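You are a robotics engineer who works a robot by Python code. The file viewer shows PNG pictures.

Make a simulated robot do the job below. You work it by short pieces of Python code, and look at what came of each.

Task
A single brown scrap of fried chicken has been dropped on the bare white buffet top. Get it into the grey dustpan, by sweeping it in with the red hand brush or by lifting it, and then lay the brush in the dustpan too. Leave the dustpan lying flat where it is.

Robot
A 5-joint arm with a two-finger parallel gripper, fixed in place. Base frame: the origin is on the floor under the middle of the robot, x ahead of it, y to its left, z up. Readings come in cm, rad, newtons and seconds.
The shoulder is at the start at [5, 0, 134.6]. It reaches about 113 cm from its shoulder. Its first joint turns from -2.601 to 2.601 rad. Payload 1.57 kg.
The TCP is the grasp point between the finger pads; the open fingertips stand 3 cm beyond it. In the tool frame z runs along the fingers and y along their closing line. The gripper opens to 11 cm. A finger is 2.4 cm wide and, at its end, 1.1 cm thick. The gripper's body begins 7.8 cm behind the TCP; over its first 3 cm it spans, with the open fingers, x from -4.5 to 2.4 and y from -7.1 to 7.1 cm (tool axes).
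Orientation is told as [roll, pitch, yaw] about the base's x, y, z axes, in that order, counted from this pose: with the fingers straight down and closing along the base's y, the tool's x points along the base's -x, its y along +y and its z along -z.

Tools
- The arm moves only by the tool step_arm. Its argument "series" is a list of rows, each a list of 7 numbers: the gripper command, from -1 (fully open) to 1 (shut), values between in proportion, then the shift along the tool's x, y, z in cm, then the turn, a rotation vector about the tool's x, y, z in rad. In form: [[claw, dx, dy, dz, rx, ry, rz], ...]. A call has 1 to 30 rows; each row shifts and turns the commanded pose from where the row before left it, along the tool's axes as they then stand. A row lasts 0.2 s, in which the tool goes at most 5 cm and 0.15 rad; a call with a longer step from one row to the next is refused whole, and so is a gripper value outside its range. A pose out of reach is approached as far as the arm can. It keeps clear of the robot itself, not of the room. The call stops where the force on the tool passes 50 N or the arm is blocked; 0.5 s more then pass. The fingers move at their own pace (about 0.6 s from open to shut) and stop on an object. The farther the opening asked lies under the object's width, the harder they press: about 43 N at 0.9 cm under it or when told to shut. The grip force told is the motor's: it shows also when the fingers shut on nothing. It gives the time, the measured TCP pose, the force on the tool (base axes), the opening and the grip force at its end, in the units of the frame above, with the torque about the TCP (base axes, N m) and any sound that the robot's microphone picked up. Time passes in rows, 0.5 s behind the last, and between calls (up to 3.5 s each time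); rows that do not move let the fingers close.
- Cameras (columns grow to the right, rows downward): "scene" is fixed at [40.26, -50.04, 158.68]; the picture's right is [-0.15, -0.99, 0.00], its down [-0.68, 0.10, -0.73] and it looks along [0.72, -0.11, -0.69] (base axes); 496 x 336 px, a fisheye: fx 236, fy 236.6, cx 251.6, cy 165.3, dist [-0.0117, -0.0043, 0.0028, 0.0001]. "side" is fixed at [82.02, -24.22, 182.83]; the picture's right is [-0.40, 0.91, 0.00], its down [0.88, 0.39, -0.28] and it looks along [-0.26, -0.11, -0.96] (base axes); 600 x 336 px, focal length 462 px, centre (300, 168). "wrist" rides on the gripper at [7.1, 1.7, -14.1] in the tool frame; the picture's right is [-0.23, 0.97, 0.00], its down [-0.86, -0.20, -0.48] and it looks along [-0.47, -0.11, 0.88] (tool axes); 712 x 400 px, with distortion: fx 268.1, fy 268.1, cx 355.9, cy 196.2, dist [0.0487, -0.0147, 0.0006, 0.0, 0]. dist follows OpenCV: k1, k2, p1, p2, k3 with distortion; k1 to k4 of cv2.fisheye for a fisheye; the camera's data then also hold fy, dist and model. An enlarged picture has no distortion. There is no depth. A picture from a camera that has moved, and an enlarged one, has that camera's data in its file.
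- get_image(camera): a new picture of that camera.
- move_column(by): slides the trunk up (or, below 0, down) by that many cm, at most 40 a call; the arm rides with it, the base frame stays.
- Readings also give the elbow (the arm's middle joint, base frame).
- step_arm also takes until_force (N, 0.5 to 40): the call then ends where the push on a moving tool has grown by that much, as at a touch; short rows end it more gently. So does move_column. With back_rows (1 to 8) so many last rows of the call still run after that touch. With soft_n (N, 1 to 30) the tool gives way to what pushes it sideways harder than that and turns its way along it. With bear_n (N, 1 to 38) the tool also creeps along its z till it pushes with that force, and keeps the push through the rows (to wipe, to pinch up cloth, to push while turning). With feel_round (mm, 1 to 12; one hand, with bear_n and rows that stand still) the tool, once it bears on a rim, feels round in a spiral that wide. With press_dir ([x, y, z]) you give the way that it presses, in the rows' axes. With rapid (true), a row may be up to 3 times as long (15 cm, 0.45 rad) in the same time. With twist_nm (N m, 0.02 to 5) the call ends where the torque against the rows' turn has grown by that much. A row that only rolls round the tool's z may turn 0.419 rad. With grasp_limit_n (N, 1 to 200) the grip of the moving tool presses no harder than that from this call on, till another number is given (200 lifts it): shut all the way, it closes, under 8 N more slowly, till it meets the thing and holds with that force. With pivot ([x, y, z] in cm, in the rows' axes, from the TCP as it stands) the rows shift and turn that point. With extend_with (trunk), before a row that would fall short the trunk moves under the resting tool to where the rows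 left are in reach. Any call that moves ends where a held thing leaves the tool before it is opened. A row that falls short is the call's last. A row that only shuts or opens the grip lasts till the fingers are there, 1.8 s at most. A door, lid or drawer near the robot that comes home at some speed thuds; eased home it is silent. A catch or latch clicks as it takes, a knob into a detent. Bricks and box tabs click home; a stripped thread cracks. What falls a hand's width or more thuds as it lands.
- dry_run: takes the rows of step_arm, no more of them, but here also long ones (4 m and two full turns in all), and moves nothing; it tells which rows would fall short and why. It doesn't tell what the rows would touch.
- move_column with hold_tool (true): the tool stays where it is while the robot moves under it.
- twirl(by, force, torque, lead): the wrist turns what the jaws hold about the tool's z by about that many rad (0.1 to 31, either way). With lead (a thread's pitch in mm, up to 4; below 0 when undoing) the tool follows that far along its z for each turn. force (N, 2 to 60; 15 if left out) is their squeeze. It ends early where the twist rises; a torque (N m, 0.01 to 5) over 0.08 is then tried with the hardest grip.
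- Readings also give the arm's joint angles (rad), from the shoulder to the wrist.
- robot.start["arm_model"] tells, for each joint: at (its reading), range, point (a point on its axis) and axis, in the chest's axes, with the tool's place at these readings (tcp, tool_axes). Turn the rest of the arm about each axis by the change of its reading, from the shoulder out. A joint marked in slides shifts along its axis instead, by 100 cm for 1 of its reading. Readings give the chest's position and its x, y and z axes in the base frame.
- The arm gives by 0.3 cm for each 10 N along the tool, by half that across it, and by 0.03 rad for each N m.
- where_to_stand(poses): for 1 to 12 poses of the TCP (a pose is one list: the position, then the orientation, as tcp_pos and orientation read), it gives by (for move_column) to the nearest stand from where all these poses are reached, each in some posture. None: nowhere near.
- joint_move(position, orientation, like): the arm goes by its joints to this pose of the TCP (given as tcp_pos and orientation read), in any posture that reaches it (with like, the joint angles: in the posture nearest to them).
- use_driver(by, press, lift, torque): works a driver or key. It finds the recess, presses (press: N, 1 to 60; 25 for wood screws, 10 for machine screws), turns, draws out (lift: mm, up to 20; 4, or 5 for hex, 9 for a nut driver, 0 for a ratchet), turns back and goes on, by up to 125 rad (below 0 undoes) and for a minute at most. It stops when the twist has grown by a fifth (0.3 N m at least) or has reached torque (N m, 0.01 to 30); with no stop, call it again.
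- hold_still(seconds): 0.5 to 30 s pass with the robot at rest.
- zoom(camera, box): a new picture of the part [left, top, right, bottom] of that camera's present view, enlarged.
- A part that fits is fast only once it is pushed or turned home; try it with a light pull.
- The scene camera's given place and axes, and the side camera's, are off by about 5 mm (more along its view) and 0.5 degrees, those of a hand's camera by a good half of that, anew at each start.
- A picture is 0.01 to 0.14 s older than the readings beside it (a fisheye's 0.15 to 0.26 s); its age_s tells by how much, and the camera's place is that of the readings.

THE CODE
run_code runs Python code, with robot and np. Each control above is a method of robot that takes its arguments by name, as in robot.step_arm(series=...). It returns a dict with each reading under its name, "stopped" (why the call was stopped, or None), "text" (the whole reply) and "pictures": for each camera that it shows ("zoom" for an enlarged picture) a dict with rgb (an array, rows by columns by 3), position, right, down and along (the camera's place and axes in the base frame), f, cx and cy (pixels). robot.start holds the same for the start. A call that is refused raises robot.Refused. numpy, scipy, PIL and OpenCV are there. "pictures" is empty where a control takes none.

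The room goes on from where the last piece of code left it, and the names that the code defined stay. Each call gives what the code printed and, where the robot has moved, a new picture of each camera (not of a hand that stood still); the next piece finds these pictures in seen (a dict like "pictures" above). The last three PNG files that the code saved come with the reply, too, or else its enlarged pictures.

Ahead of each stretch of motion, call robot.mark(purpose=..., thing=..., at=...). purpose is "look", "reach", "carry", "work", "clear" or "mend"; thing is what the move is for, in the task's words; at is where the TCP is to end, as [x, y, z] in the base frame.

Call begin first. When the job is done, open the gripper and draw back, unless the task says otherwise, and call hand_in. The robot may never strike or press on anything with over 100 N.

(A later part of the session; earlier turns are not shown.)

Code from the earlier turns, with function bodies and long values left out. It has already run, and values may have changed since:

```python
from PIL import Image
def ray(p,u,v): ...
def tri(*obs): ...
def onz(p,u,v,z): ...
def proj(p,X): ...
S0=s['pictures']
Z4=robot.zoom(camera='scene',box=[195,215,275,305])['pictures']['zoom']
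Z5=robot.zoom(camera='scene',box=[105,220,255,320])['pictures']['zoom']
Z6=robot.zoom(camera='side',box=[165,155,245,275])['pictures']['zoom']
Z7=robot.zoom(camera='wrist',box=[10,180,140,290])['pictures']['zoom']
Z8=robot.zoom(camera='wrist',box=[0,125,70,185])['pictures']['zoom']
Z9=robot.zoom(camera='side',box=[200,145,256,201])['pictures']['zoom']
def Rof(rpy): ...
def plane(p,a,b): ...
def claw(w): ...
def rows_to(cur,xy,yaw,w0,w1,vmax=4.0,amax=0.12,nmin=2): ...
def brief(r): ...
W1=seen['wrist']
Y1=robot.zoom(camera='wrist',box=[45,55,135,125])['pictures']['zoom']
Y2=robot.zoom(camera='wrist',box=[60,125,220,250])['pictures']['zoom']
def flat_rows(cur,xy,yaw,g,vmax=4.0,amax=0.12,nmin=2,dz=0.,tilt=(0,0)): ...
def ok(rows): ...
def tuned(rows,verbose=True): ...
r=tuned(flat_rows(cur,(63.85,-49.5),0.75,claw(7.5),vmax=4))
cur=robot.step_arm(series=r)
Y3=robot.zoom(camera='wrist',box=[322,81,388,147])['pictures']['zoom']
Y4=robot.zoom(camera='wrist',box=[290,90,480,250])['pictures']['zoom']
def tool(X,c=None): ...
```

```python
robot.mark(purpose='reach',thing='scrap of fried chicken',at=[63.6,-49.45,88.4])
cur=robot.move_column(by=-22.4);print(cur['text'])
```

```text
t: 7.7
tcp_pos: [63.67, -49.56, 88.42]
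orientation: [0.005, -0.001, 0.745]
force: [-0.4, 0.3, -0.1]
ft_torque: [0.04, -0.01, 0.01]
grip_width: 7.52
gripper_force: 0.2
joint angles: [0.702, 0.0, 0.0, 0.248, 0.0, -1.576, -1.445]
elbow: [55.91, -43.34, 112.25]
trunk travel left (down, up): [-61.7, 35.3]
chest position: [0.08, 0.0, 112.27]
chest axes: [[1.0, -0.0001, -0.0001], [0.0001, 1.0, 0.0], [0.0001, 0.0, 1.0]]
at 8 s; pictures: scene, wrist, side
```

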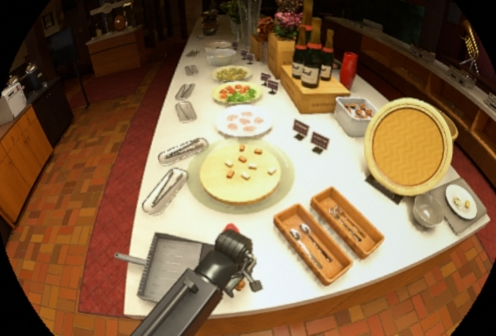

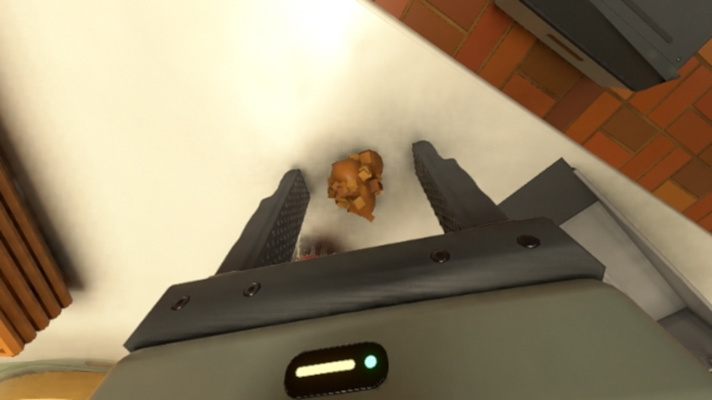

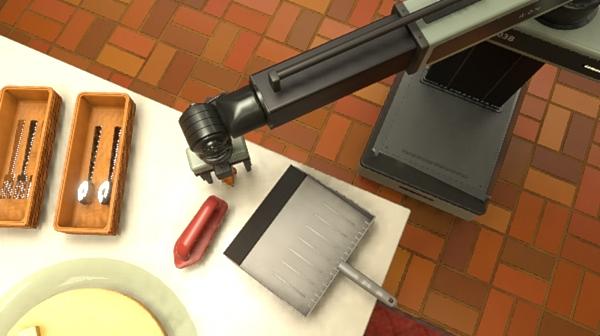

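```python
W3=seen['wrist']
robot.mark(purpose='reach',thing='scrap of fried chicken',at=[63.6,-49.5,88.4])
cur=robot.step_arm(series=[[1,0,0,0,0,0,0]],grasp_limit_n=8);print(cur['text'])
Y5=robot.zoom(camera='wrist',box=[270,120,450,240])['pictures']['zoom']
```

```text
t: 11.3
tcp_pos: [63.64, -49.59, 88.47]
orientation: [-0.001, -0.005, 0.752]
force: [0.6, -0.2, 3.2]
mean force: [0.14, 0.0, 0.48]
ft_torque: [0.05, 0.03, -0.01]
grip_width: 3.54
gripper_force: 9.7
joint angles: [0.703, 0.0, 0.0, 0.248, 0.005, -1.571, -1.454]
elbow: [56.12, -43.13, 112.18]
joints allow a turn about the tool's z of: [4.363, -1.571]
trunk travel left (down, up): [-61.7, 35.3]
chest position: [-0.06, -0.09, 112.33]
chest axes: [[1.0, -0.0001, 0.0001], [0.0001, 1.0, -0.0001], [-0.0001, 0.0001, 1.0]]
at 11 s; pictures: scene, wrist, side, 115_zoom.png
```

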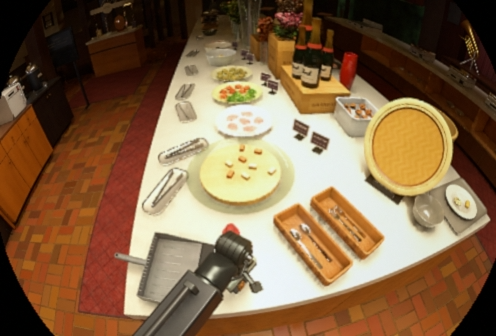

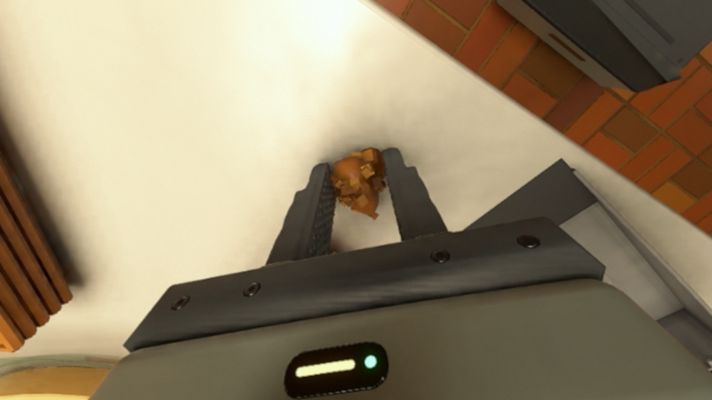

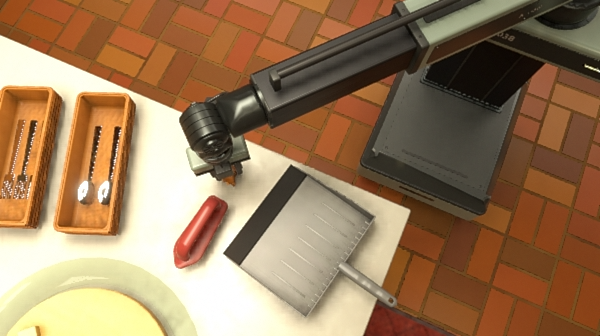

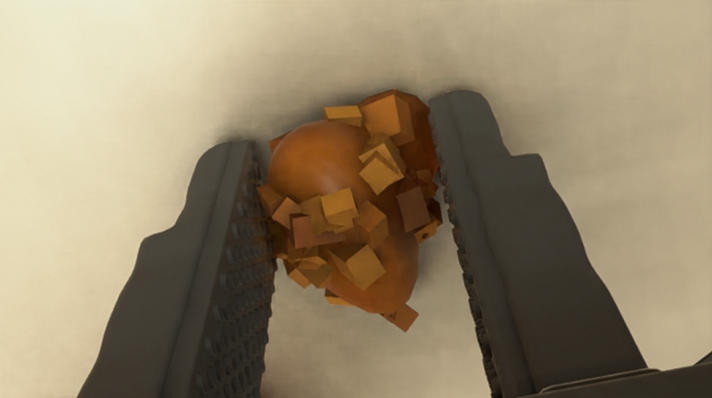

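```python
M=np.array([67.96,-40.45]);U=np.array([0.978,-0.207]);V=np.array([0.207,0.978])
def pan(u,v): return M+u*U+v*V
def topan(X): d=np.array(X[:2])-M;return np.round([d@U,d@V],2)
T=pan(-6,16);print(T)
robot.mark(purpose='carry',thing='scrap of fried chicken',at=[float(T[0]),float(T[1]),88.9])
cur=robot.move_column(by=4.5);brief(cur)
assert cur['grip_width']>3 and not cur['stopped']
r=tuned(flat_rows(cur,T,0.75,1.0,vmax=3.5))
assert ok(r)
cur=robot.step_arm(series=r);print(cur['text'])
```

```text
[ 65.404 -23.56 ]
{'stopped': None, 't': 12.7, 'tcp_pos': [63.69, -49.47, 92.85], 'orientation': [-0.001, -0.003, 0.752], 'force': [1.1, -0.2, -1.1], 'ft_torque': [-0.03, 0.0, 0.0], 'grip_width': 3.25, 'gripper_force': 8.4, 'joint angles': [0.703, 0.0, 0.0, 0.248, 0.003, -1.571, -1.454]}
offs [-0.25 -0.2  -0.15 -0.1  -0.05 -0.    0.05  0.1   0.15  0.2   0.25  0.3 ] slopes [-0.25 -0.2  -0.15 -0.1  -0.05 -0.    0.05  0.1 ]
t: 15.4
tcp_pos: [65.54, -23.63, 93.01]
orientation: [-0.001, -0.003, 0.752]
force: [-0.1, -0.9, -0.1]
ft_torque: [-0.03, 0.0, 0.03]
grip_width: 3.25
gripper_force: 8.2
joint angles: [0.374, 0.0, 0.0, 0.129, 0.003, -1.569, -1.124]
elbow: [56.23, -20.0, 116.93]
joints allow a turn about the tool's z of: [4.014, -1.745]
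trunk travel left (down, up): [-66.2, 30.8]
chest position: [0.06, -0.08, 116.65]
chest axes: [[1.0, -0.0001, -0.0001], [0.0001, 1.0, 0.0], [0.0001, 0.0, 1.0]]
at 15 s; pictures: scene, wrist, side
```

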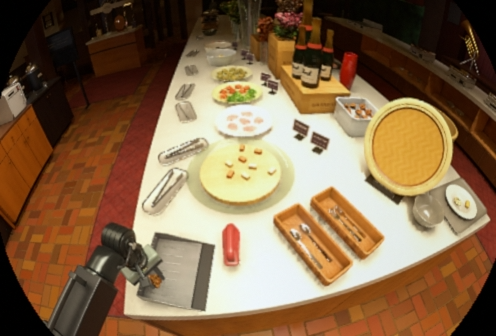

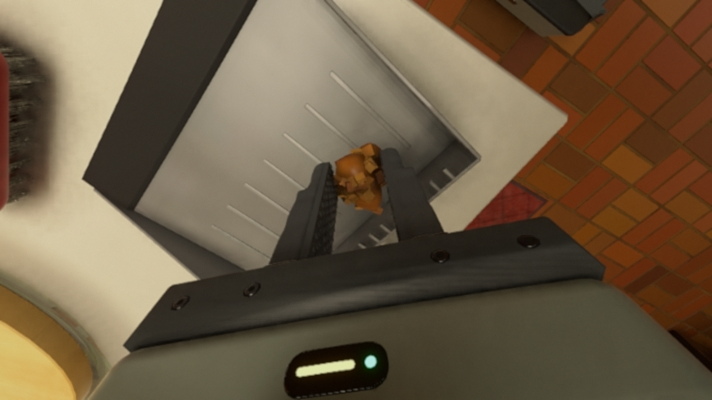

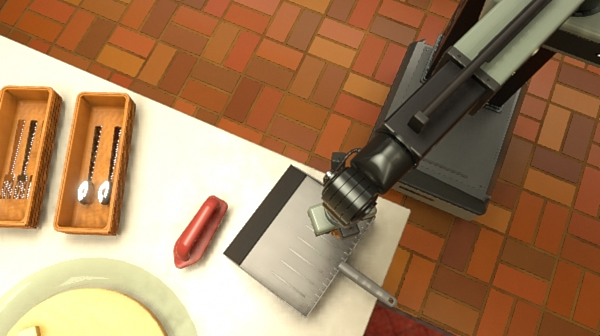

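```python
W4=seen['wrist']
Y6=robot.zoom(camera='wrist',box=[300,110,500,260])['pictures']['zoom']
for uv in [(444,169),(430,182),(381,226),(370,235),(359,244),(480,158)]:
    X=onz(W4,*uv,88.9);print(uv,X,topan(X),tool(X))
print(tri((W4,480,158),(W1,335,57),(Z5,156,302)))
print(topan(cur['tcp_pos']))
print('lip far',tri((W4,82,178),(Y4,251,300),(Y2,484,214)))
print('rib end',tri((W4,331,71),(W1,247,66),(Y4,594,182)))
```

```text
(444, 169) [ 62.55 -17.99  88.9 ] [-9.94 20.85] [-1.66  6.17  4.11]
(430, 182) [ 63.89 -18.22  88.9 ] [-8.58 20.9 ] [-2.48  5.08  4.11]
(381, 226) [ 69.06 -19.25  88.9 ] [-3.31 20.96] [-5.55  0.8   4.13]
(370, 235) [ 70.28 -19.56  88.9 ] [-2.06 20.91] [-6.23 -0.26  4.13]
(359, 244) [ 71.55 -19.88  88.9 ] [-0.75 20.86] [-6.94 -1.36  4.13]
(480, 158) [ 60.65 -16.33  88.9 ] [-12.14  22.08] [-1.4   8.68  4.11]
(array([ 60.51, -16.63,  88.77]), [0.35, 0.24, 0.43])
[-5.85 15.95]
lip far (array([ 79.73, -42.94,  85.04]), [0.04, 0.03, 0.04])
rib end (array([ 61.2 , -28.23,  85.44]), [0.09, 0.06, 0.08])
at 15 s; pictures: 161_zoom.png
```

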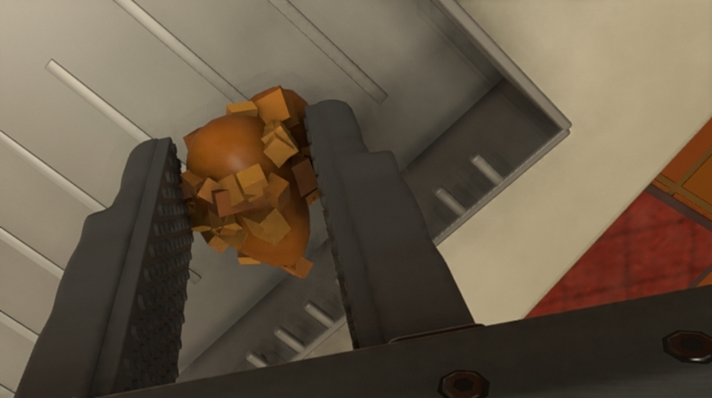

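```python
robot.mark(purpose='carry',thing='scrap of fried chicken',at=[65.5,-23.6,88.75])
cur=robot.move_column(by=-4.2,until_force=3);print(cur['text'])
Y7=robot.zoom(camera='wrist',box=[270,110,470,250])['pictures']['zoom']
```

```text
t: 18.4
tcp_pos: [65.52, -23.62, 89.16]
orientation: [-0.001, -0.003, 0.752]
force: [-0.2, 0.0, 0.0]
ft_torque: [0.0, 0.0, -0.01]
grip_width: 3.26
gripper_force: 9.4
joint angles: [0.374, 0.0, 0.0, 0.129, 0.003, -1.569, -1.124]
elbow: [55.92, -20.11, 112.94]
trunk travel left (down, up): [-62.6, 34.4]
chest position: [-0.0, 0.13, 112.99]
chest axes: [[1.0, 0.0, 0.0], [0.0, 1.0, 0.0], [0.0, 0.0, 1.0]]
stopped: the force on the tool changed by as much as was asked; the commanded pose is now the measured one
at 18 s; pictures: scene, wrist, side, 163_zoom.png
```

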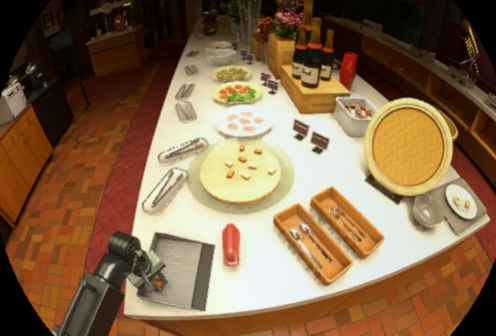

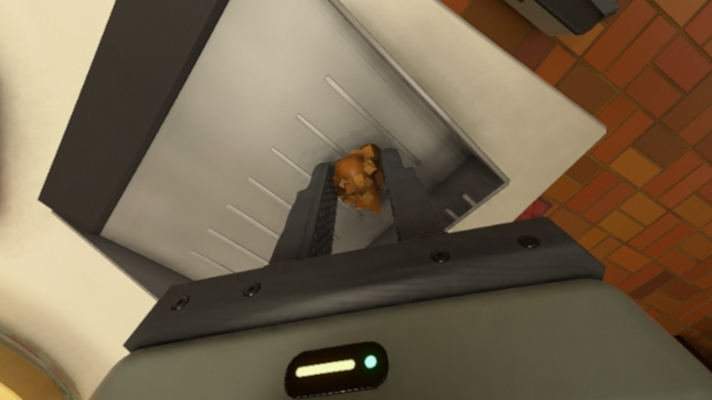

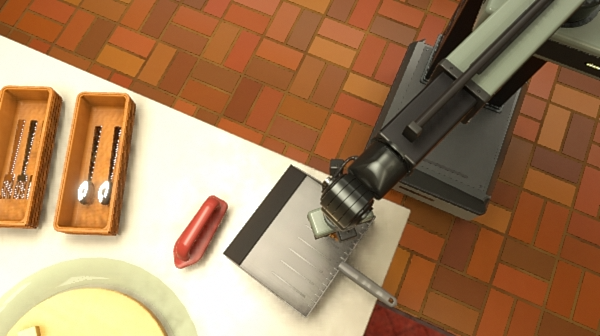

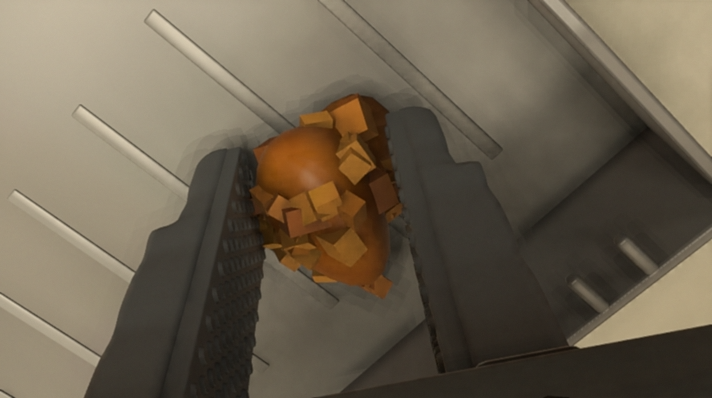

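```python
robot.mark(purpose='clear',thing='scrap of fried chicken',at=[65.5,-23.6,98.7])
cur=robot.step_arm(series=[[claw(5.2),0,0,0,0,0,0]]);brief(cur)
assert cur['grip_width']>4.8
cur=robot.move_column(by=9.5);print(cur['text'])
```

```text
{'stopped': None, 't': 19.1, 'tcp_pos': [65.53, -23.62, 89.18], 'orientation': [-0.001, -0.003, 0.752], 'force': [0.2, -0.3, -0.5], 'ft_torque': [-0.01, -0.01, 0.0], 'grip_width': 5.2, 'gripper_force': 0.0, 'joint angles': [0.374, 0.0, 0.0, 0.129, 0.003, -1.569, -1.124]}
t: 20.6
tcp_pos: [65.51, -23.58, 98.77]
orientation: [-0.001, -0.003, 0.752]
force: [-1.3, -0.5, 0.8]
ft_torque: [0.0, -0.02, -0.01]
grip_width: 5.2
gripper_force: 0.1
joint angles: [0.374, 0.0, 0.0, 0.129, 0.003, -1.569, -1.124]
elbow: [55.98, -19.73, 122.72]
trunk travel left (down, up): [-72.1, 24.9]
chest position: [0.08, -0.1, 122.51]
chest axes: [[1.0, 0.0, 0.0001], [0.0, 1.0, 0.0], [-0.0001, 0.0, 1.0]]
at 21 s; pictures: scene, wrist, side
```

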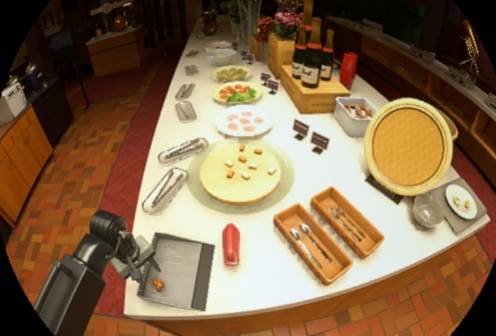

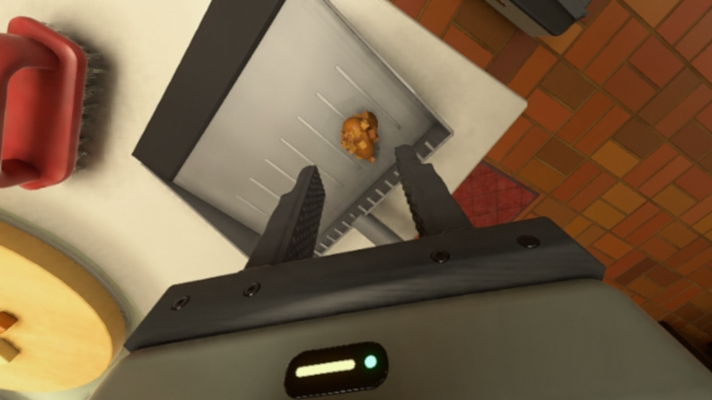

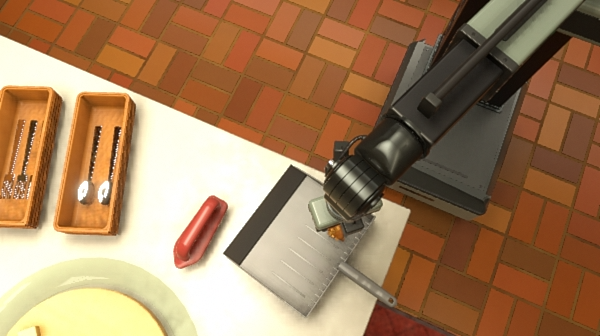

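```python
W5=seen['wrist']
pl=[plane(Z7,(203,180),(325,327)),plane(Y2,(201,157),(269,317)),plane(Y4,(235,226),(181,302)),plane(Z6,(306,152),(241,249)),plane(Z4,(238,70),(238,180))]
for x in (74,77.5,81):
    A=np.array([n[1:] for n,_ in pl]);b=np.array([c-n[0]*x for n,c in pl])
    sol=np.linalg.lstsq(A,b,rcond=None)[0];print(x,sol.round(2),(A@sol-b).round(2))
print('rear corners',[onz(Y4,*uv,88.4) for uv in [(219,150),(281,188)]])
print('tip',tri((Y2,368,353),(Z7,463,345),(Z6,222,315),(Z4,243,41)))
print('handle ends',onz(Y2,195,110,92.8),onz(Y2,280,335,92.8))
print('lip far',onz(W5,132,154,85.0))
for uv in [(341,140),(346,118),(366,110),(378,120),(372,162),(350,154)]:
    print(topan(onz(W5,*uv,86.5)))
```

```text
74 [-48.33  92.52] [0.05 0.   0.33 0.01 0.36]
77.5 [-48.67  92.54] [ 0.07  0.03  0.37 -0.09  0.33]
81 [-49.    92.57] [ 0.09  0.05  0.41 -0.19  0.3 ]
rear corners [array([ 69.85, -50.13,  88.4 ]), array([ 70.14, -45.92,  88.4 ])]
tip (array([ 86.02, -49.62,  88.06]), [0.23, 0.34, 0.15, 0.46])
handle ends [ 70.95 -47.22  92.8 ] [ 81.72 -48.61  92.8 ]
lip far [ 79.93 -42.87  85.  ]
[-4.26 15.36]
[-6.24 14.31]
[-8.07 15.25]
[-8.16 16.76]
[-4.63 19.3 ]
[-3.75 17.01]
at 21 s; pictures: none, as the robot has not moved
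```

```python
r=tuned(flat_rows(cur,(77.3,-48.65),-0.095,claw(6.0),vmax=4))
assert ok(r)
robot.mark(purpose='reach',thing='red hand brush',at=[77.3,-48.65,93.0])
cur=robot.step_arm(series=r);print(cur['text'])
```

```text
offs [-0.25 -0.2  -0.15 -0.1  -0.05 -0.    0.05  0.1   0.15  0.2   0.25  0.3 ] slopes [-0.35 -0.3  -0.25 -0.2  -0.15 -0.1  -0.05 -0.    0.05  0.1 ]
t: 23.2
tcp_pos: [77.23, -48.77, 98.81]
orientation: [-0.001, -0.001, -0.096]
force: [0.2, 0.8, 0.0]
ft_torque: [-0.05, 0.02, -0.01]
grip_width: 6.0
gripper_force: 0.0
joint angles: [0.593, 0.0, 0.0, 0.351, 0.002, -1.569, -0.497]
elbow: [68.89, -43.18, 122.62]
joints allow a turn about the tool's z of: [3.491, -2.443]
trunk travel left (down, up): [-72.1, 24.9]
chest position: [0.11, -0.09, 122.46]
chest axes: [[1.0, 0.0, -0.0001], [0.0, 1.0, -0.0001], [0.0001, 0.0001, 1.0]]
at 23 s; pictures: scene, wrist, side
```

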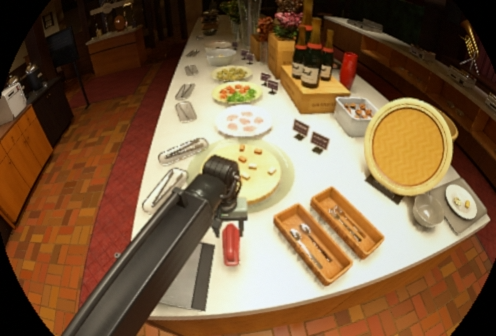

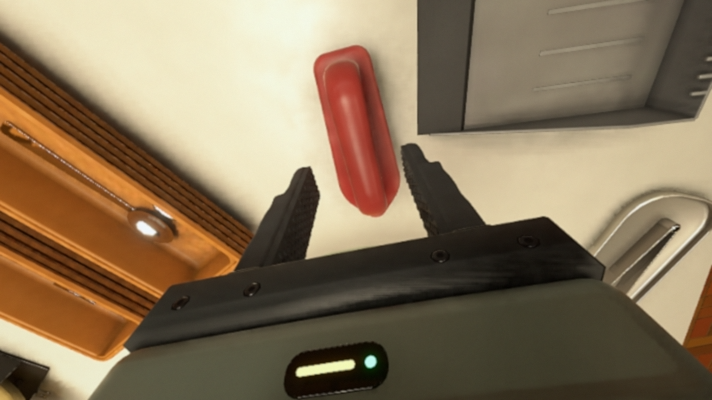

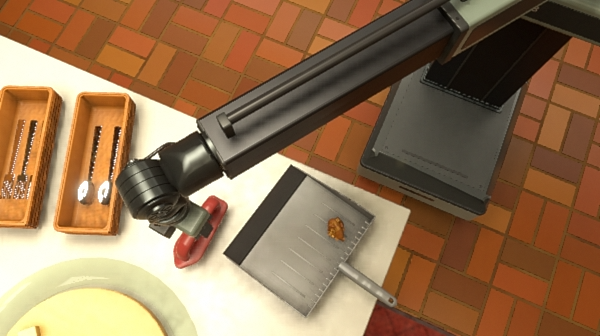

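```python
W6=seen['wrist']
for nm,uv,z in [('rear l',(314,57),88.4),('rear r',(367,46),88.4),('tip',(377,216),88.2),('h1 l',(325,80),92.5),('h1 r',(360,72),92.5),('h2 l',(358,198),92.5),('h2 r',(386,190),92.5)]:
    X=onz(W6,*uv,z);print(nm,X,tool(X))
Y8=robot.zoom(camera='wrist',box=[280,35,440,225])['pictures']['zoom']
```

```text
rear l [ 69.86 -49.84  88.4 ] [ 7.24 -1.76 10.4 ]
rear r [ 70.5  -45.57  88.4 ] [ 7.02  2.55 10.4 ]
tip [ 86.23 -49.4   88.2 ] [-9.01  0.25 10.62]
h1 l [ 71.47 -49.11  92.5 ] [ 5.71 -0.88  6.31]
h1 r [ 71.77 -46.64  92.5 ] [5.65 1.6  6.3 ]
h2 l [ 81.14 -49.92  92.5 ] [-4.   -0.76  6.31]
h2 r [ 81.16 -47.4   92.5 ] [-3.77  1.75  6.31]
at 23 s; pictures: 211_zoom.png
```

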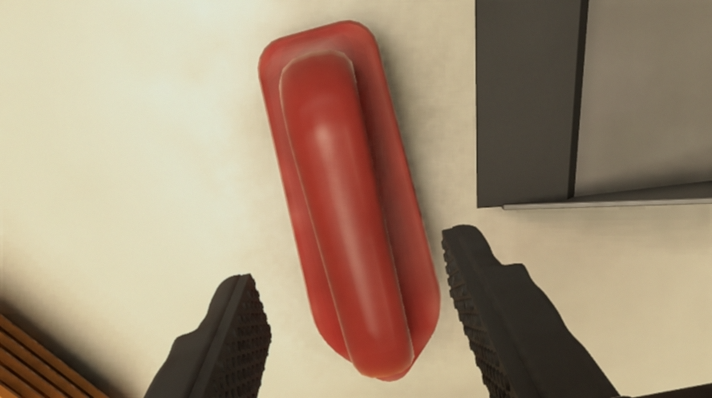

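```python
Rm=Rof(cur['orientation']);P=np.array(cur['tcp_pos'])
print(proj(W6,[P+Rm@np.array([0.8,-3,3]),P+Rm@np.array([0.8,3,3])]).round(1))
robot.mark(purpose='reach',thing='red hand brush',at=[77.25,-48.45,92.9])
cur=robot.move_column(by=-5.9);brief(cur)
assert not cur['stopped'] and abs(cur['force'][2])<5
cur=robot.step_arm(series=[[1,0,0.3,0,0,0,0],[1,0,0,0,0,0,0]],grasp_limit_n=25);print(cur['text'])
```

```text
[[311.  168.7]
 [397.4 149.4]]
{'stopped': None, 't': 24.4, 'tcp_pos': [77.17, -48.63, 92.91], 'orientation': [0.001, -0.003, -0.096], 'force': [0.0, -0.1, -0.2], 'ft_torque': [0.06, 0.02, -0.01], 'grip_width': 6.0, 'gripper_force': 0.1, 'joint angles': [0.595, 0.0, 0.0, 0.351, 0.003, -1.569, -0.499]}
t: 25.3
tcp_pos: [77.26, -48.36, 92.92]
orientation: [0.001, -0.001, -0.096]
force: [-0.8, 0.1, 0.4]
ft_torque: [0.01, 0.02, -0.02]
grip_width: 3.57
gripper_force: 0.8
joint angles: [0.592, 0.0, 0.0, 0.349, 0.003, -1.569, -0.496]
elbow: [69.06, -43.11, 116.94]
joints allow a turn about the tool's z of: [3.491, -2.443]
trunk travel left (down, up): [-66.2, 30.8]
chest position: [-0.01, 0.01, 116.66]
chest axes: [[1.0, 0.0, -0.0001], [0.0, 1.0, 0.0001], [0.0001, -0.0001, 1.0]]
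at 25 s; pictures: scene, wrist, side
```

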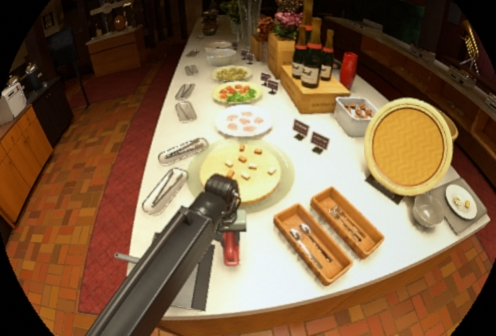

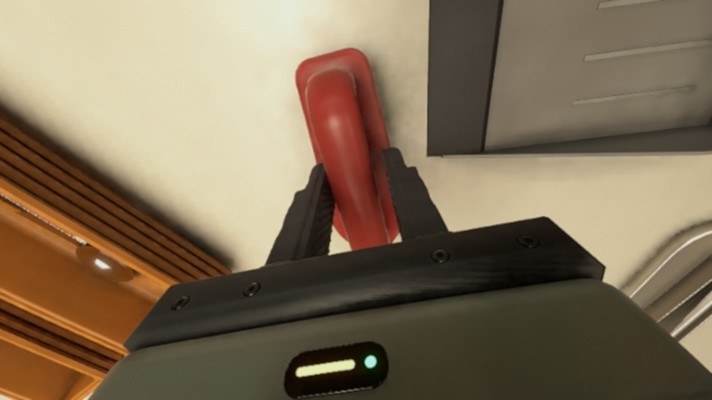

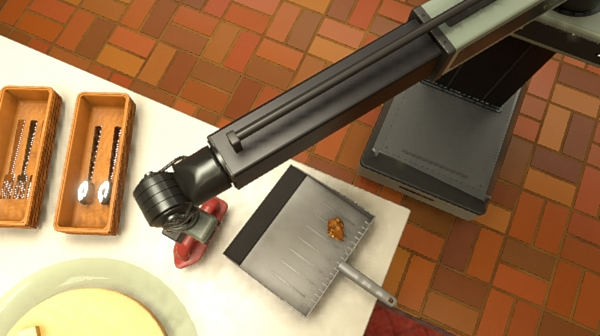

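```python
cur=robot.step_arm(series=[[1,0,0,0,0,0,0]]);print(cur['text'])
```

```text
t: 26.2
tcp_pos: [77.24, -48.34, 92.91]
orientation: [0.004, -0.002, -0.096]
force: [0.2, -0.4, -0.4]
mean force: [0.36, -0.17, -0.09]
ft_torque: [0.02, -0.01, 0.03]
grip_width: 2.53
gripper_force: 26.6
joint angles: [0.592, 0.0, 0.0, 0.349, 0.003, -1.571, -0.496]
elbow: [69.06, -43.11, 116.94]
joints allow a turn about the tool's z of: [3.491, -2.443]
trunk travel left (down, up): [-66.2, 30.8]
chest position: [0.0, 0.02, 116.66]
chest axes: [[1.0, 0.0, -0.0002], [0.0, 1.0, 0.0], [0.0002, 0.0, 1.0]]
at 26 s; pictures: scene, wrist, side
```

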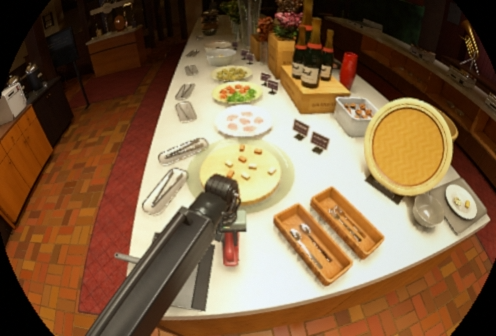

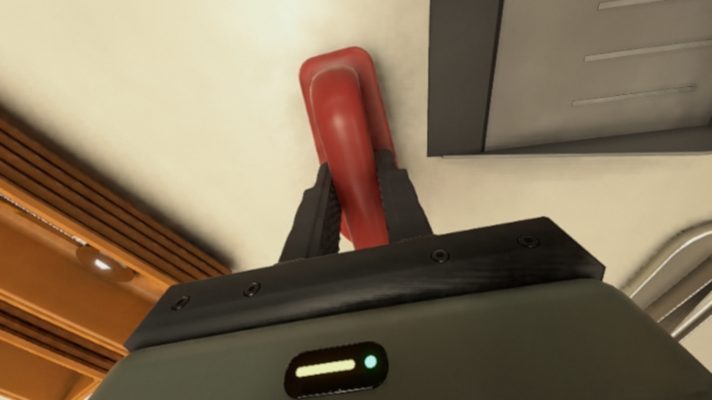

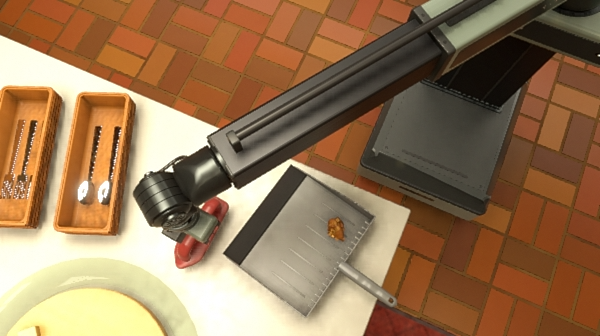

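```python
T=pan(1.0,11.2);print(T)
robot.mark(purpose='carry',thing='red hand brush',at=[float(T[0]),float(T[1]),93.4])
cur=robot.move_column(by=5.8);brief(cur)
assert cur['grip_width']>2.2 and not cur['stopped']
r=tuned(flat_rows(cur,T,-0.096,1.0,vmax=3.0))
assert ok(r)
cur=robot.step_arm(series=r);print(cur['text'])
```

```text
[ 71.2564 -29.7034]
{'stopped': None, 't': 27.8, 'tcp_pos': [77.15, -48.36, 98.66], 'orientation': [0.002, -0.002, -0.096], 'force': [0.3, 0.3, -0.1], 'ft_torque': [0.0, -0.02, 0.02], 'grip_width': 2.08, 'gripper_force': 0.1, 'joint angles': [0.592, 0.0, 0.0, 0.349, 0.003, -1.571, -0.496]}
Traceback (most recent call last):
  File "code23", line 5, in <module>
    assert cur['grip_width']>2.2 and not cur['stopped']
           ^^^^^^^^^^^^^^^^^^^^^^^^^^^^^^^^^^^^^^^^^^^^
AssertionError
at 28 s; pictures: scene, wrist, side
```

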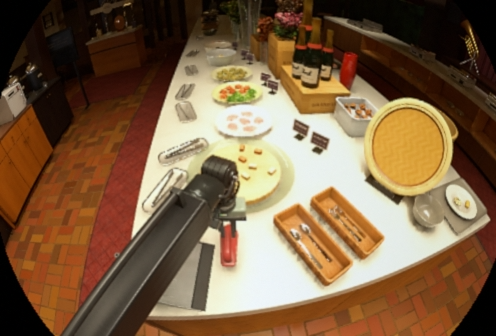

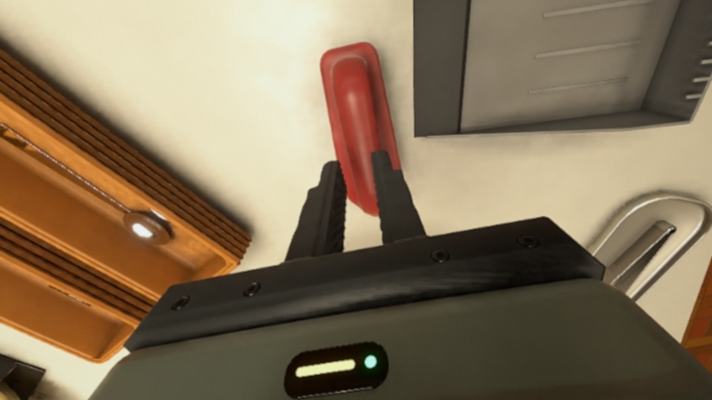

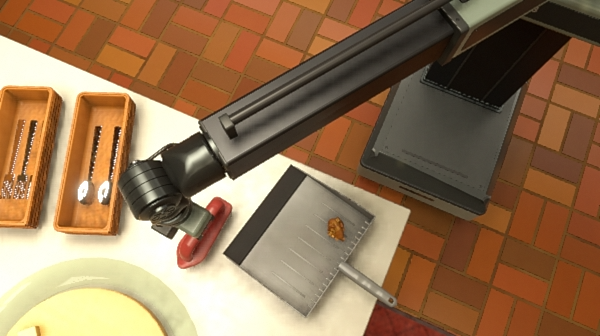

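```python
print(cur['text'])
W7=seen['wrist']
g=robot.get_image(camera='wrist');print(g['text'])
Y9=robot.zoom(camera='wrist',box=[280,35,440,265])['pictures']['zoom']
Y10=robot.zoom(camera='side',box=[140,180,250,280])['pictures']['zoom']
Y11=robot.zoom(camera='scene',box=[195,195,275,275])['pictures']['zoom']
```

```text
t: 27.8
tcp_pos: [77.15, -48.36, 98.66]
orientation: [0.002, -0.002, -0.096]
force: [0.3, 0.3, -0.1]
ft_torque: [0.0, -0.02, 0.02]
grip_width: 2.08
gripper_force: 0.1
joint angles: [0.592, 0.0, 0.0, 0.349, 0.003, -1.571, -0.496]
elbow: [68.87, -42.54, 122.42]
trunk travel left (down, up): [-72.0, 25.0]
chest position: [-0.12, 0.08, 122.38]
chest axes: [[1.0, 0.0, -0.0001], [0.0, 1.0, 0.0], [0.0001, 0.0, 1.0]]
taken
at 28 s; pictures: 220_zoom.png, 221_zoom.png, 222_zoom.png
```

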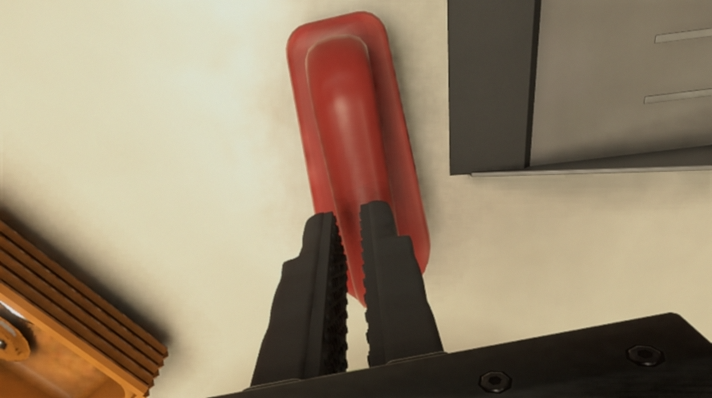

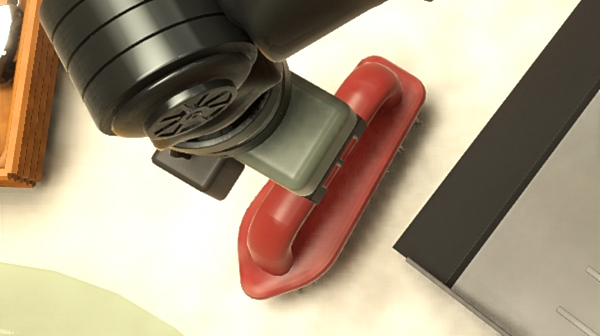

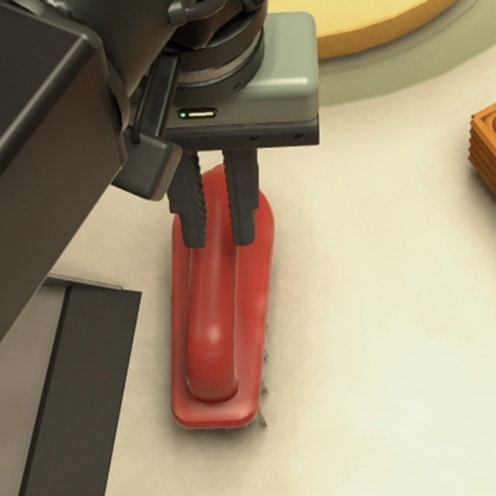

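```python
import os
fs=sorted(os.listdir('.'));print(len(fs),fs[-24:])
for nm,uv,z in [('rear l',(287,42),88.4),('rear r',(380,18),88.4),('h1 l',(308,80),92.5),('h1 r',(371,70),92.5),('h2 l',(330,200),92.5),('h2 r',(388,190),92.5)]:
    X=onz(Y9,*uv,z);print(nm,X,tool(X))
print('tip',tri((Y10,250,297),(Y11,222,165)))
print('rear l',tri((Y9,290,35),(Y11,253,422)),'rear r',tri((Y9,378,16),(Y11,174,424),(Y10,425,87)))
```

```text
7 ['.link', '.mark', '.new', '.shown', 'now.json', 'pics', 'printed.txt']
rear l [ 70.14 -49.06  88.4 ] [ 6.93 -1.39 10.24]
rear r [ 70.58 -44.7   88.4 ] [ 6.91  2.99 10.25]
h1 l [ 71.68 -48.28  92.5 ] [ 5.46 -0.46  6.15]
h1 r [ 72.13 -45.79  92.5 ] [5.26 2.06 6.15]
h2 l [ 76.68 -49.14  92.5 ] [ 0.41 -0.83  6.16]
h2 r [ 77.06 -46.53  92.5 ] [0.28 1.8  6.16]
tip (array([ 85.8 , -48.95,  87.63]), [0.06, 0.06])
rear l (array([ 69.93, -49.15,  86.5 ]), [0.12, 0.12]) rear r (array([ 70.2 , -44.92,  87.62]), [0.35, 0.17, 0.2])
at 28 s; pictures: none, as the robot has not moved
```

```python
fs=sorted(os.listdir('pics'));print(len(fs),fs[-20:])
```

```text
144 ['216_scene.json', '216_scene.png', '216_side.json', '216_side.png', '216_wrist.json', '216_wrist.png', '218_scene.json', '218_scene.png', '218_side.json', '218_side.png', '218_wrist.json', '218_wrist.png', '219_wrist.json', '219_wrist.png', '220_zoom.json', '220_zoom.png', '221_zoom.json', '221_zoom.png', '222_zoom.json', '222_zoom.png']
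at 28 s; pictures: none, as the robot has not moved
```

```python
print(fs[-40:])
ws=[f for f in fs if f.endswith('_wrist.png')][-4:];print(ws)
ims=[Image.open('pics/'+f).crop((270,30,450,270)).resize((540,720),Image.LANCZOS) for f in ws]
o=Image.new('RGB',(540*len(ims),720))
for i,im in enumerate(ims):o.paste(im,(540*i,0))
o.save('cmp_w.png')
ss=[f for f in fs if f.endswith('_side.png')][-4:];print(ss)
ims=[Image.open('pics/'+f).crop((130,170,250,290)).resize((480,480),Image.LANCZOS) for f in ss]
o=Image.new('RGB',(480*len(ims),480))
for i,im in enumerate(ims):o.paste(im,(480*i,0))
o.save('cmp_s.png')
ss=[f for f in fs if f.endswith('_scene.png')][-4:];print(ss)
ims=[Image.open('pics/'+f).crop((200,195,265,280)).resize((455,595),Image.LANCZOS) for f in ss]
o=Image.new('RGB',(455*len(ims),595))
for i,im in enumerate(ims):o.paste(im,(455*i,0))
o.save('cmp_c.png')
```

```text
['167_scene.json', '167_scene.png', '167_side.json', '167_side.png', '167_wrist.json', '167_wrist.png', '210_scene.json', '210_scene.png', '210_side.json', '210_side.png', '210_wrist.json', '210_wrist.png', '211_zoom.json', '211_zoom.png', '214_scene.json', '214_scene.png', '214_side.json', '214_side.png', '214_wrist.json', '214_wrist.png', '216_scene.json', '216_scene.png', '216_side.json', '216_side.png', '216_wrist.json', '216_wrist.png', '218_scene.json', '218_scene.png', '218_side.json', '218_side.png', '218_wrist.json', '218_wrist.png', '219_wrist.json', '219_wrist.png', '220_zoom.json', '220_zoom.png', '221_zoom.json', '221_zoom.png', '222_zoom.json', '222_zoom.png']
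['214_wrist.png', '216_wrist.png', '218_wrist.png', '219_wrist.png']
['210_side.png', '214_side.png', '216_side.png', '218_side.png']
['210_scene.png', '214_scene.png', '216_scene.png', '218_scene.png']
at 28 s; pictures: cmp_s.png, cmp_c.png
```

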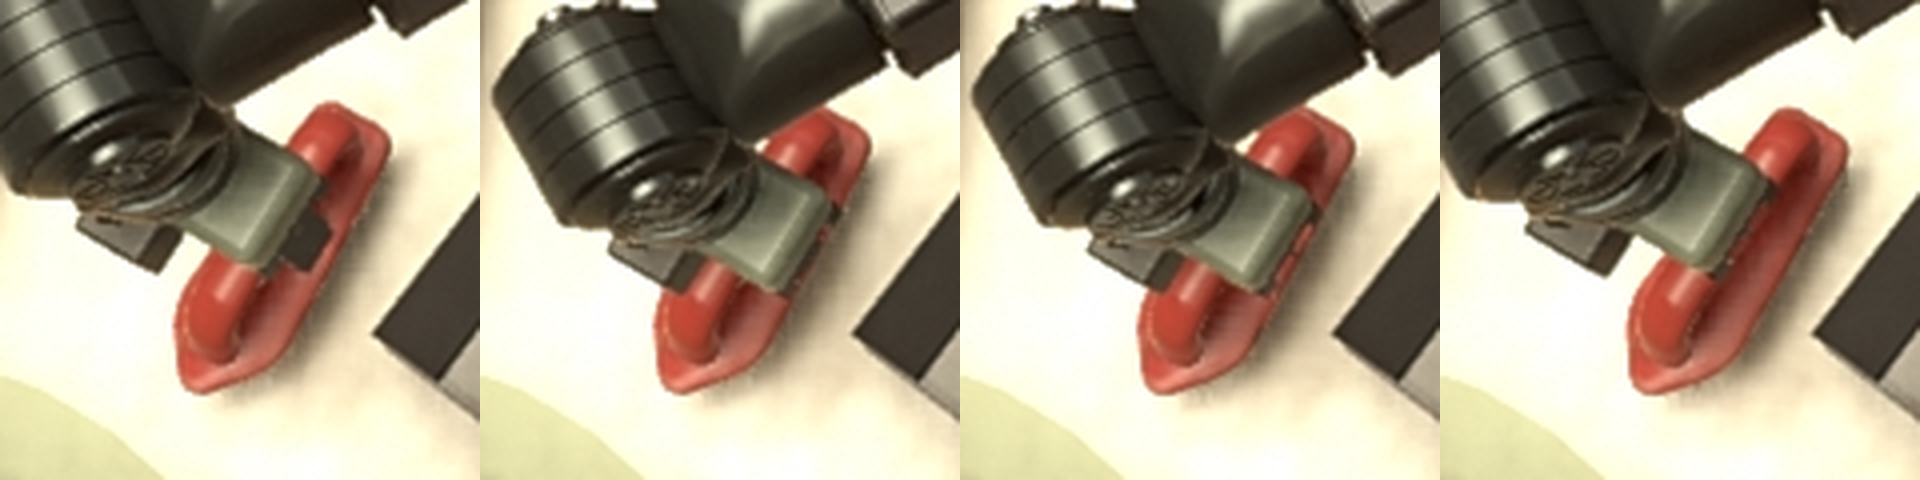

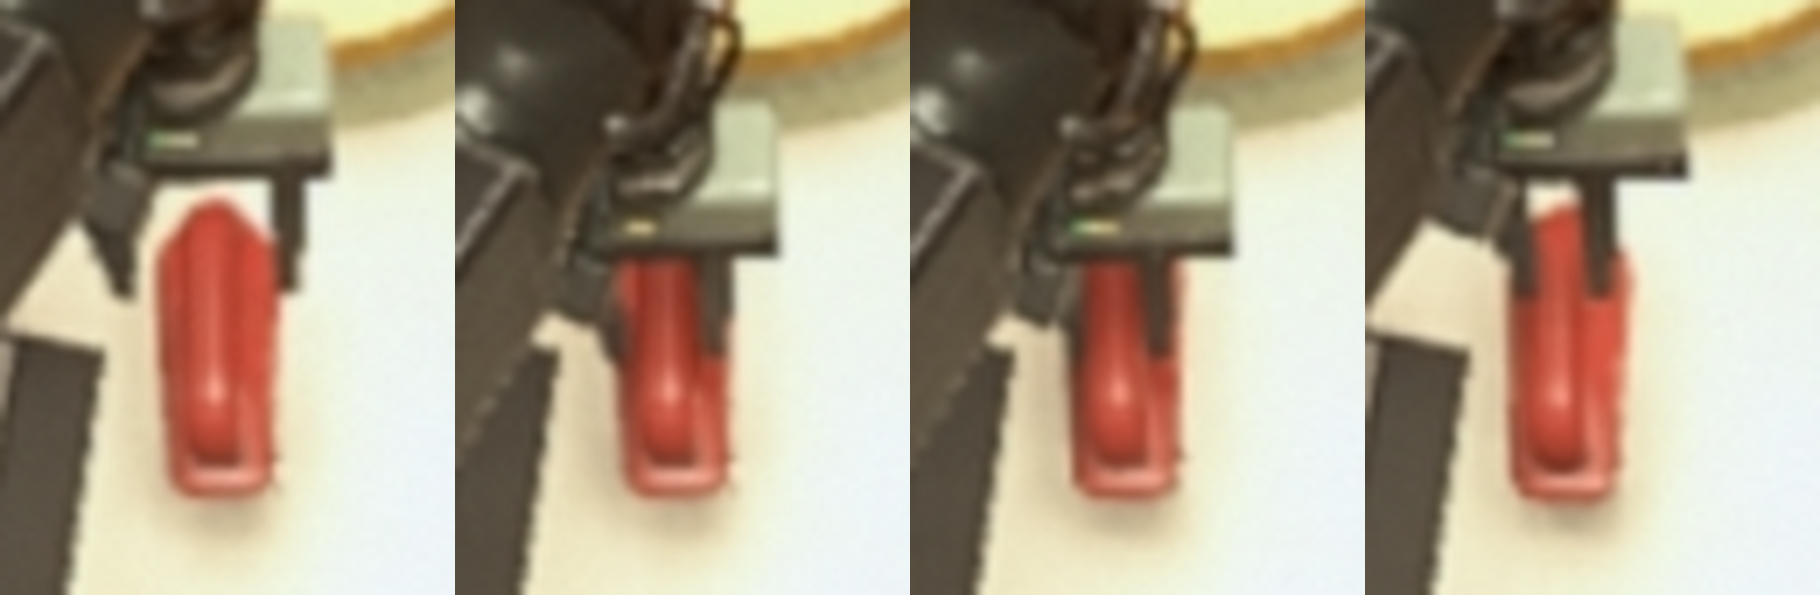

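View /workdir/runs/start0/cmp_w.png

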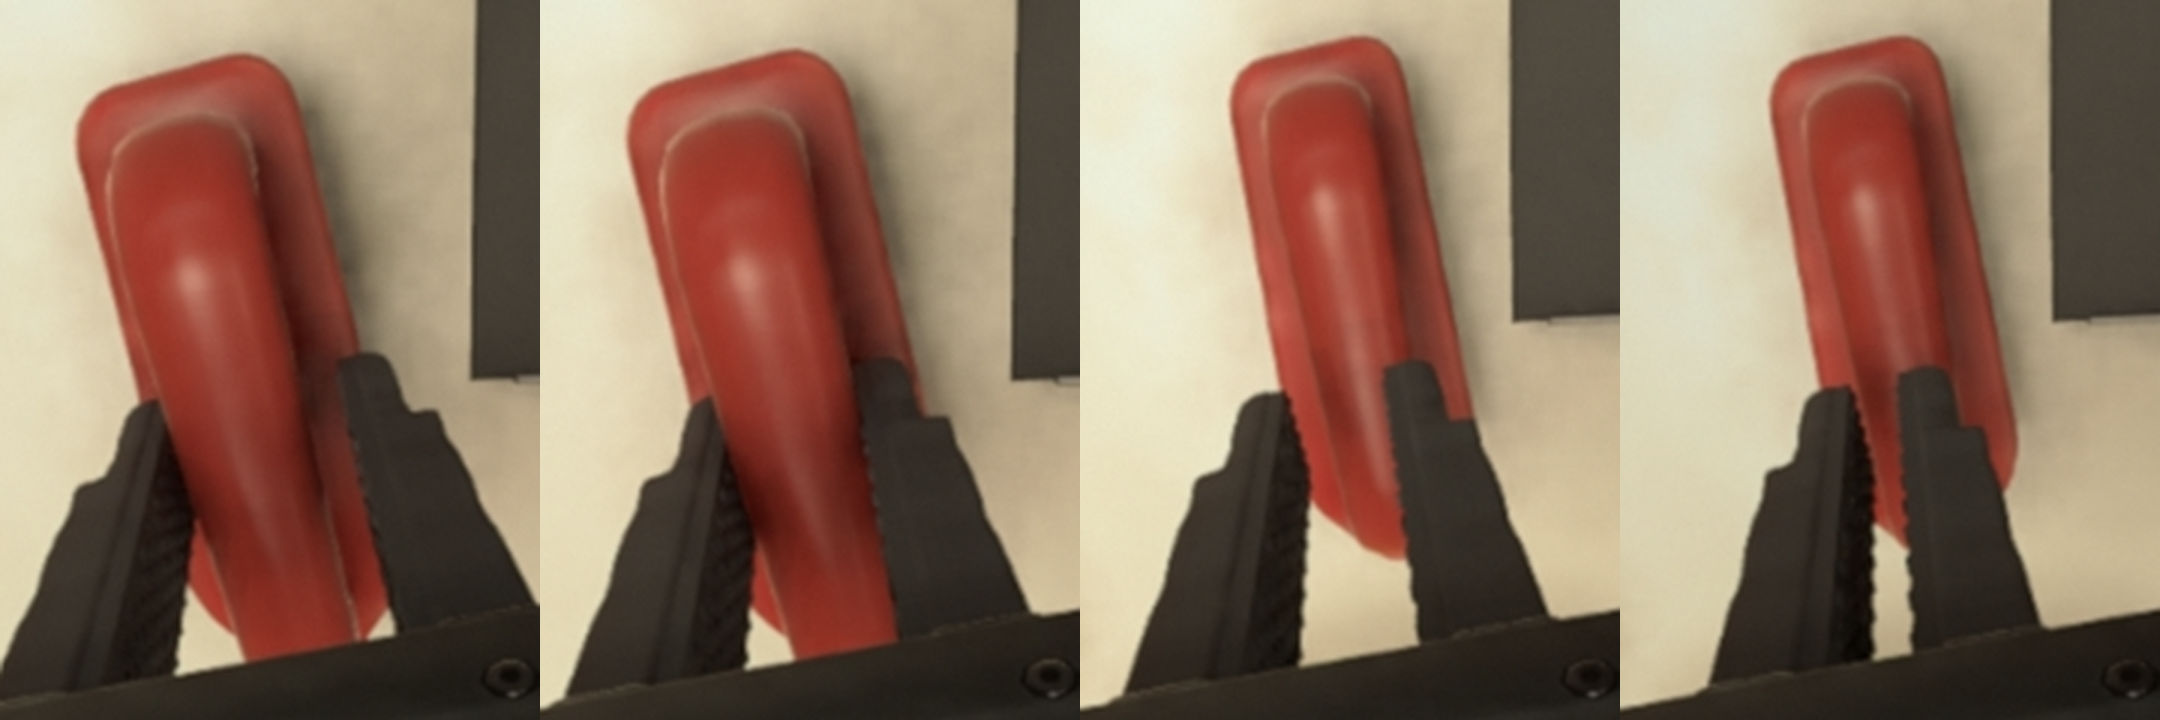

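```python
robot.mark(purpose='mend',thing='red hand brush',at=[77.3,-47.95,92.3])
r=flat_rows(cur,(77.3,-47.95),-0.128,claw(6.0),nmin=3)
print(np.round(r,3),ok(r))
cur=robot.step_arm(series=r,grasp_limit_n=200);print(cur['text'])
Y12=robot.zoom(camera='wrist',box=[280,35,440,225])['pictures']['zoom']
```

```text
[[-0.091 -0.029  0.11   0.     0.     0.     0.008]
 [-0.091 -0.051  0.204  0.     0.     0.     0.015]
 [-0.091 -0.026  0.11   0.     0.     0.     0.008]] True
t: 29.6
tcp_pos: [77.39, -47.99, 98.57]
orientation: [0.001, -0.001, -0.129]
force: [0.1, -0.9, 0.0]
ft_torque: [-0.01, -0.01, -0.02]
grip_width: 6.06
gripper_force: 0.1
joint angles: [0.586, 0.0, 0.0, 0.347, 0.002, -1.571, -0.457]
elbow: [68.7, -42.59, 122.37]
joints allow a turn about the tool's z of: [3.316, -2.443]
trunk travel left (down, up): [-72.0, 25.0]
chest position: [-0.12, 0.08, 122.38]
chest axes: [[1.0, 0.0, -0.0001], [0.0, 1.0, 0.0], [0.0001, 0.0, 1.0]]
at 30 s; pictures: scene, wrist, side, 225_zoom.png
```

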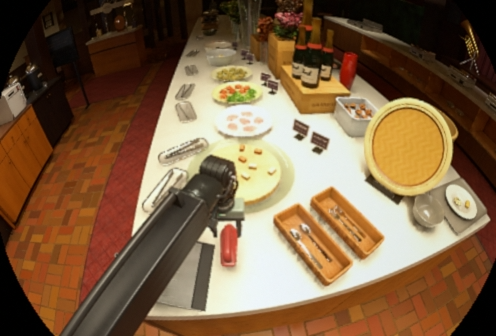

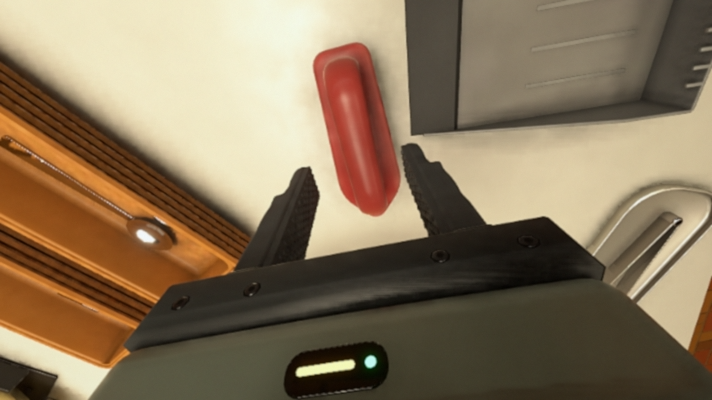

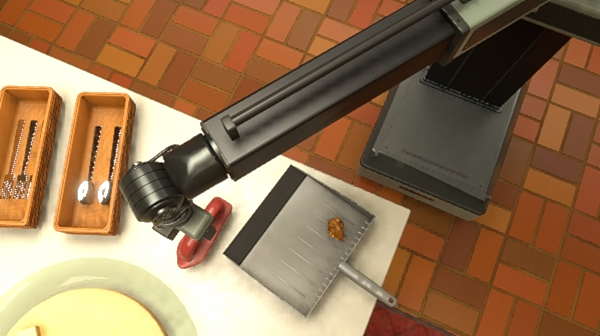

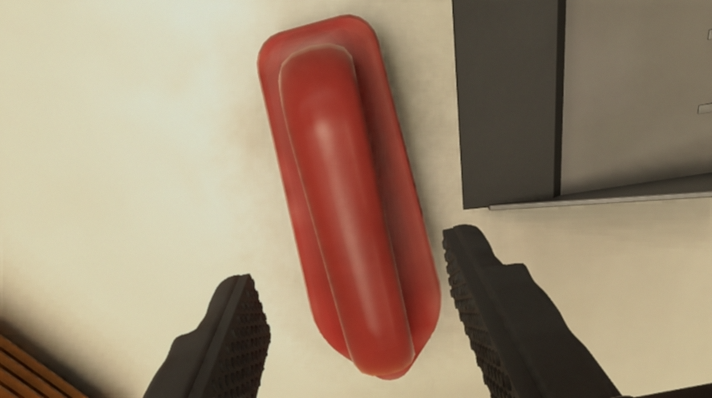

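```python
robot.mark(purpose='mend',thing='red hand brush',at=[77.4,-48.0,92.3])
cur=robot.move_column(by=-6.3);brief(cur)
assert not cur['stopped'] and abs(cur['force'][2])<5
cur=robot.step_arm(series=[[1,0,0,0,0,0,0]]);print(cur['text'])
Y13=robot.zoom(camera='wrist',box=[280,35,440,265])['pictures']['zoom']
```

```text
{'stopped': None, 't': 30.9, 'tcp_pos': [77.31, -48.09, 92.34], 'orientation': [0.001, -0.001, -0.129], 'force': [0.2, -0.7, -0.7], 'ft_torque': [-0.01, -0.02, 0.0], 'grip_width': 6.06, 'gripper_force': 0.1, 'joint angles': [0.588, 0.0, 0.0, 0.347, 0.002, -1.571, -0.457]}
t: 32.0
tcp_pos: [77.33, -48.09, 92.34]
orientation: [-0.001, 0.001, -0.129]
force: [0.1, 0.7, -0.1]
mean force: [0.11, 0.24, 0.05]
ft_torque: [0.0, -0.01, -0.01]
grip_width: 2.52
gripper_force: 42.9
joint angles: [0.586, 0.0, 0.0, 0.347, 0.0, -1.571, -0.457]
elbow: [69.0, -42.3, 116.33]
joints allow a turn about the tool's z of: [3.316, -2.443]
trunk travel left (down, up): [-65.7, 31.3]
chest position: [0.08, -0.06, 116.17]
chest axes: [[1.0, 0.0, -0.0001], [0.0, 1.0, 0.0], [0.0001, 0.0, 1.0]]
at 32 s; pictures: scene, wrist, side, 229_zoom.png
```

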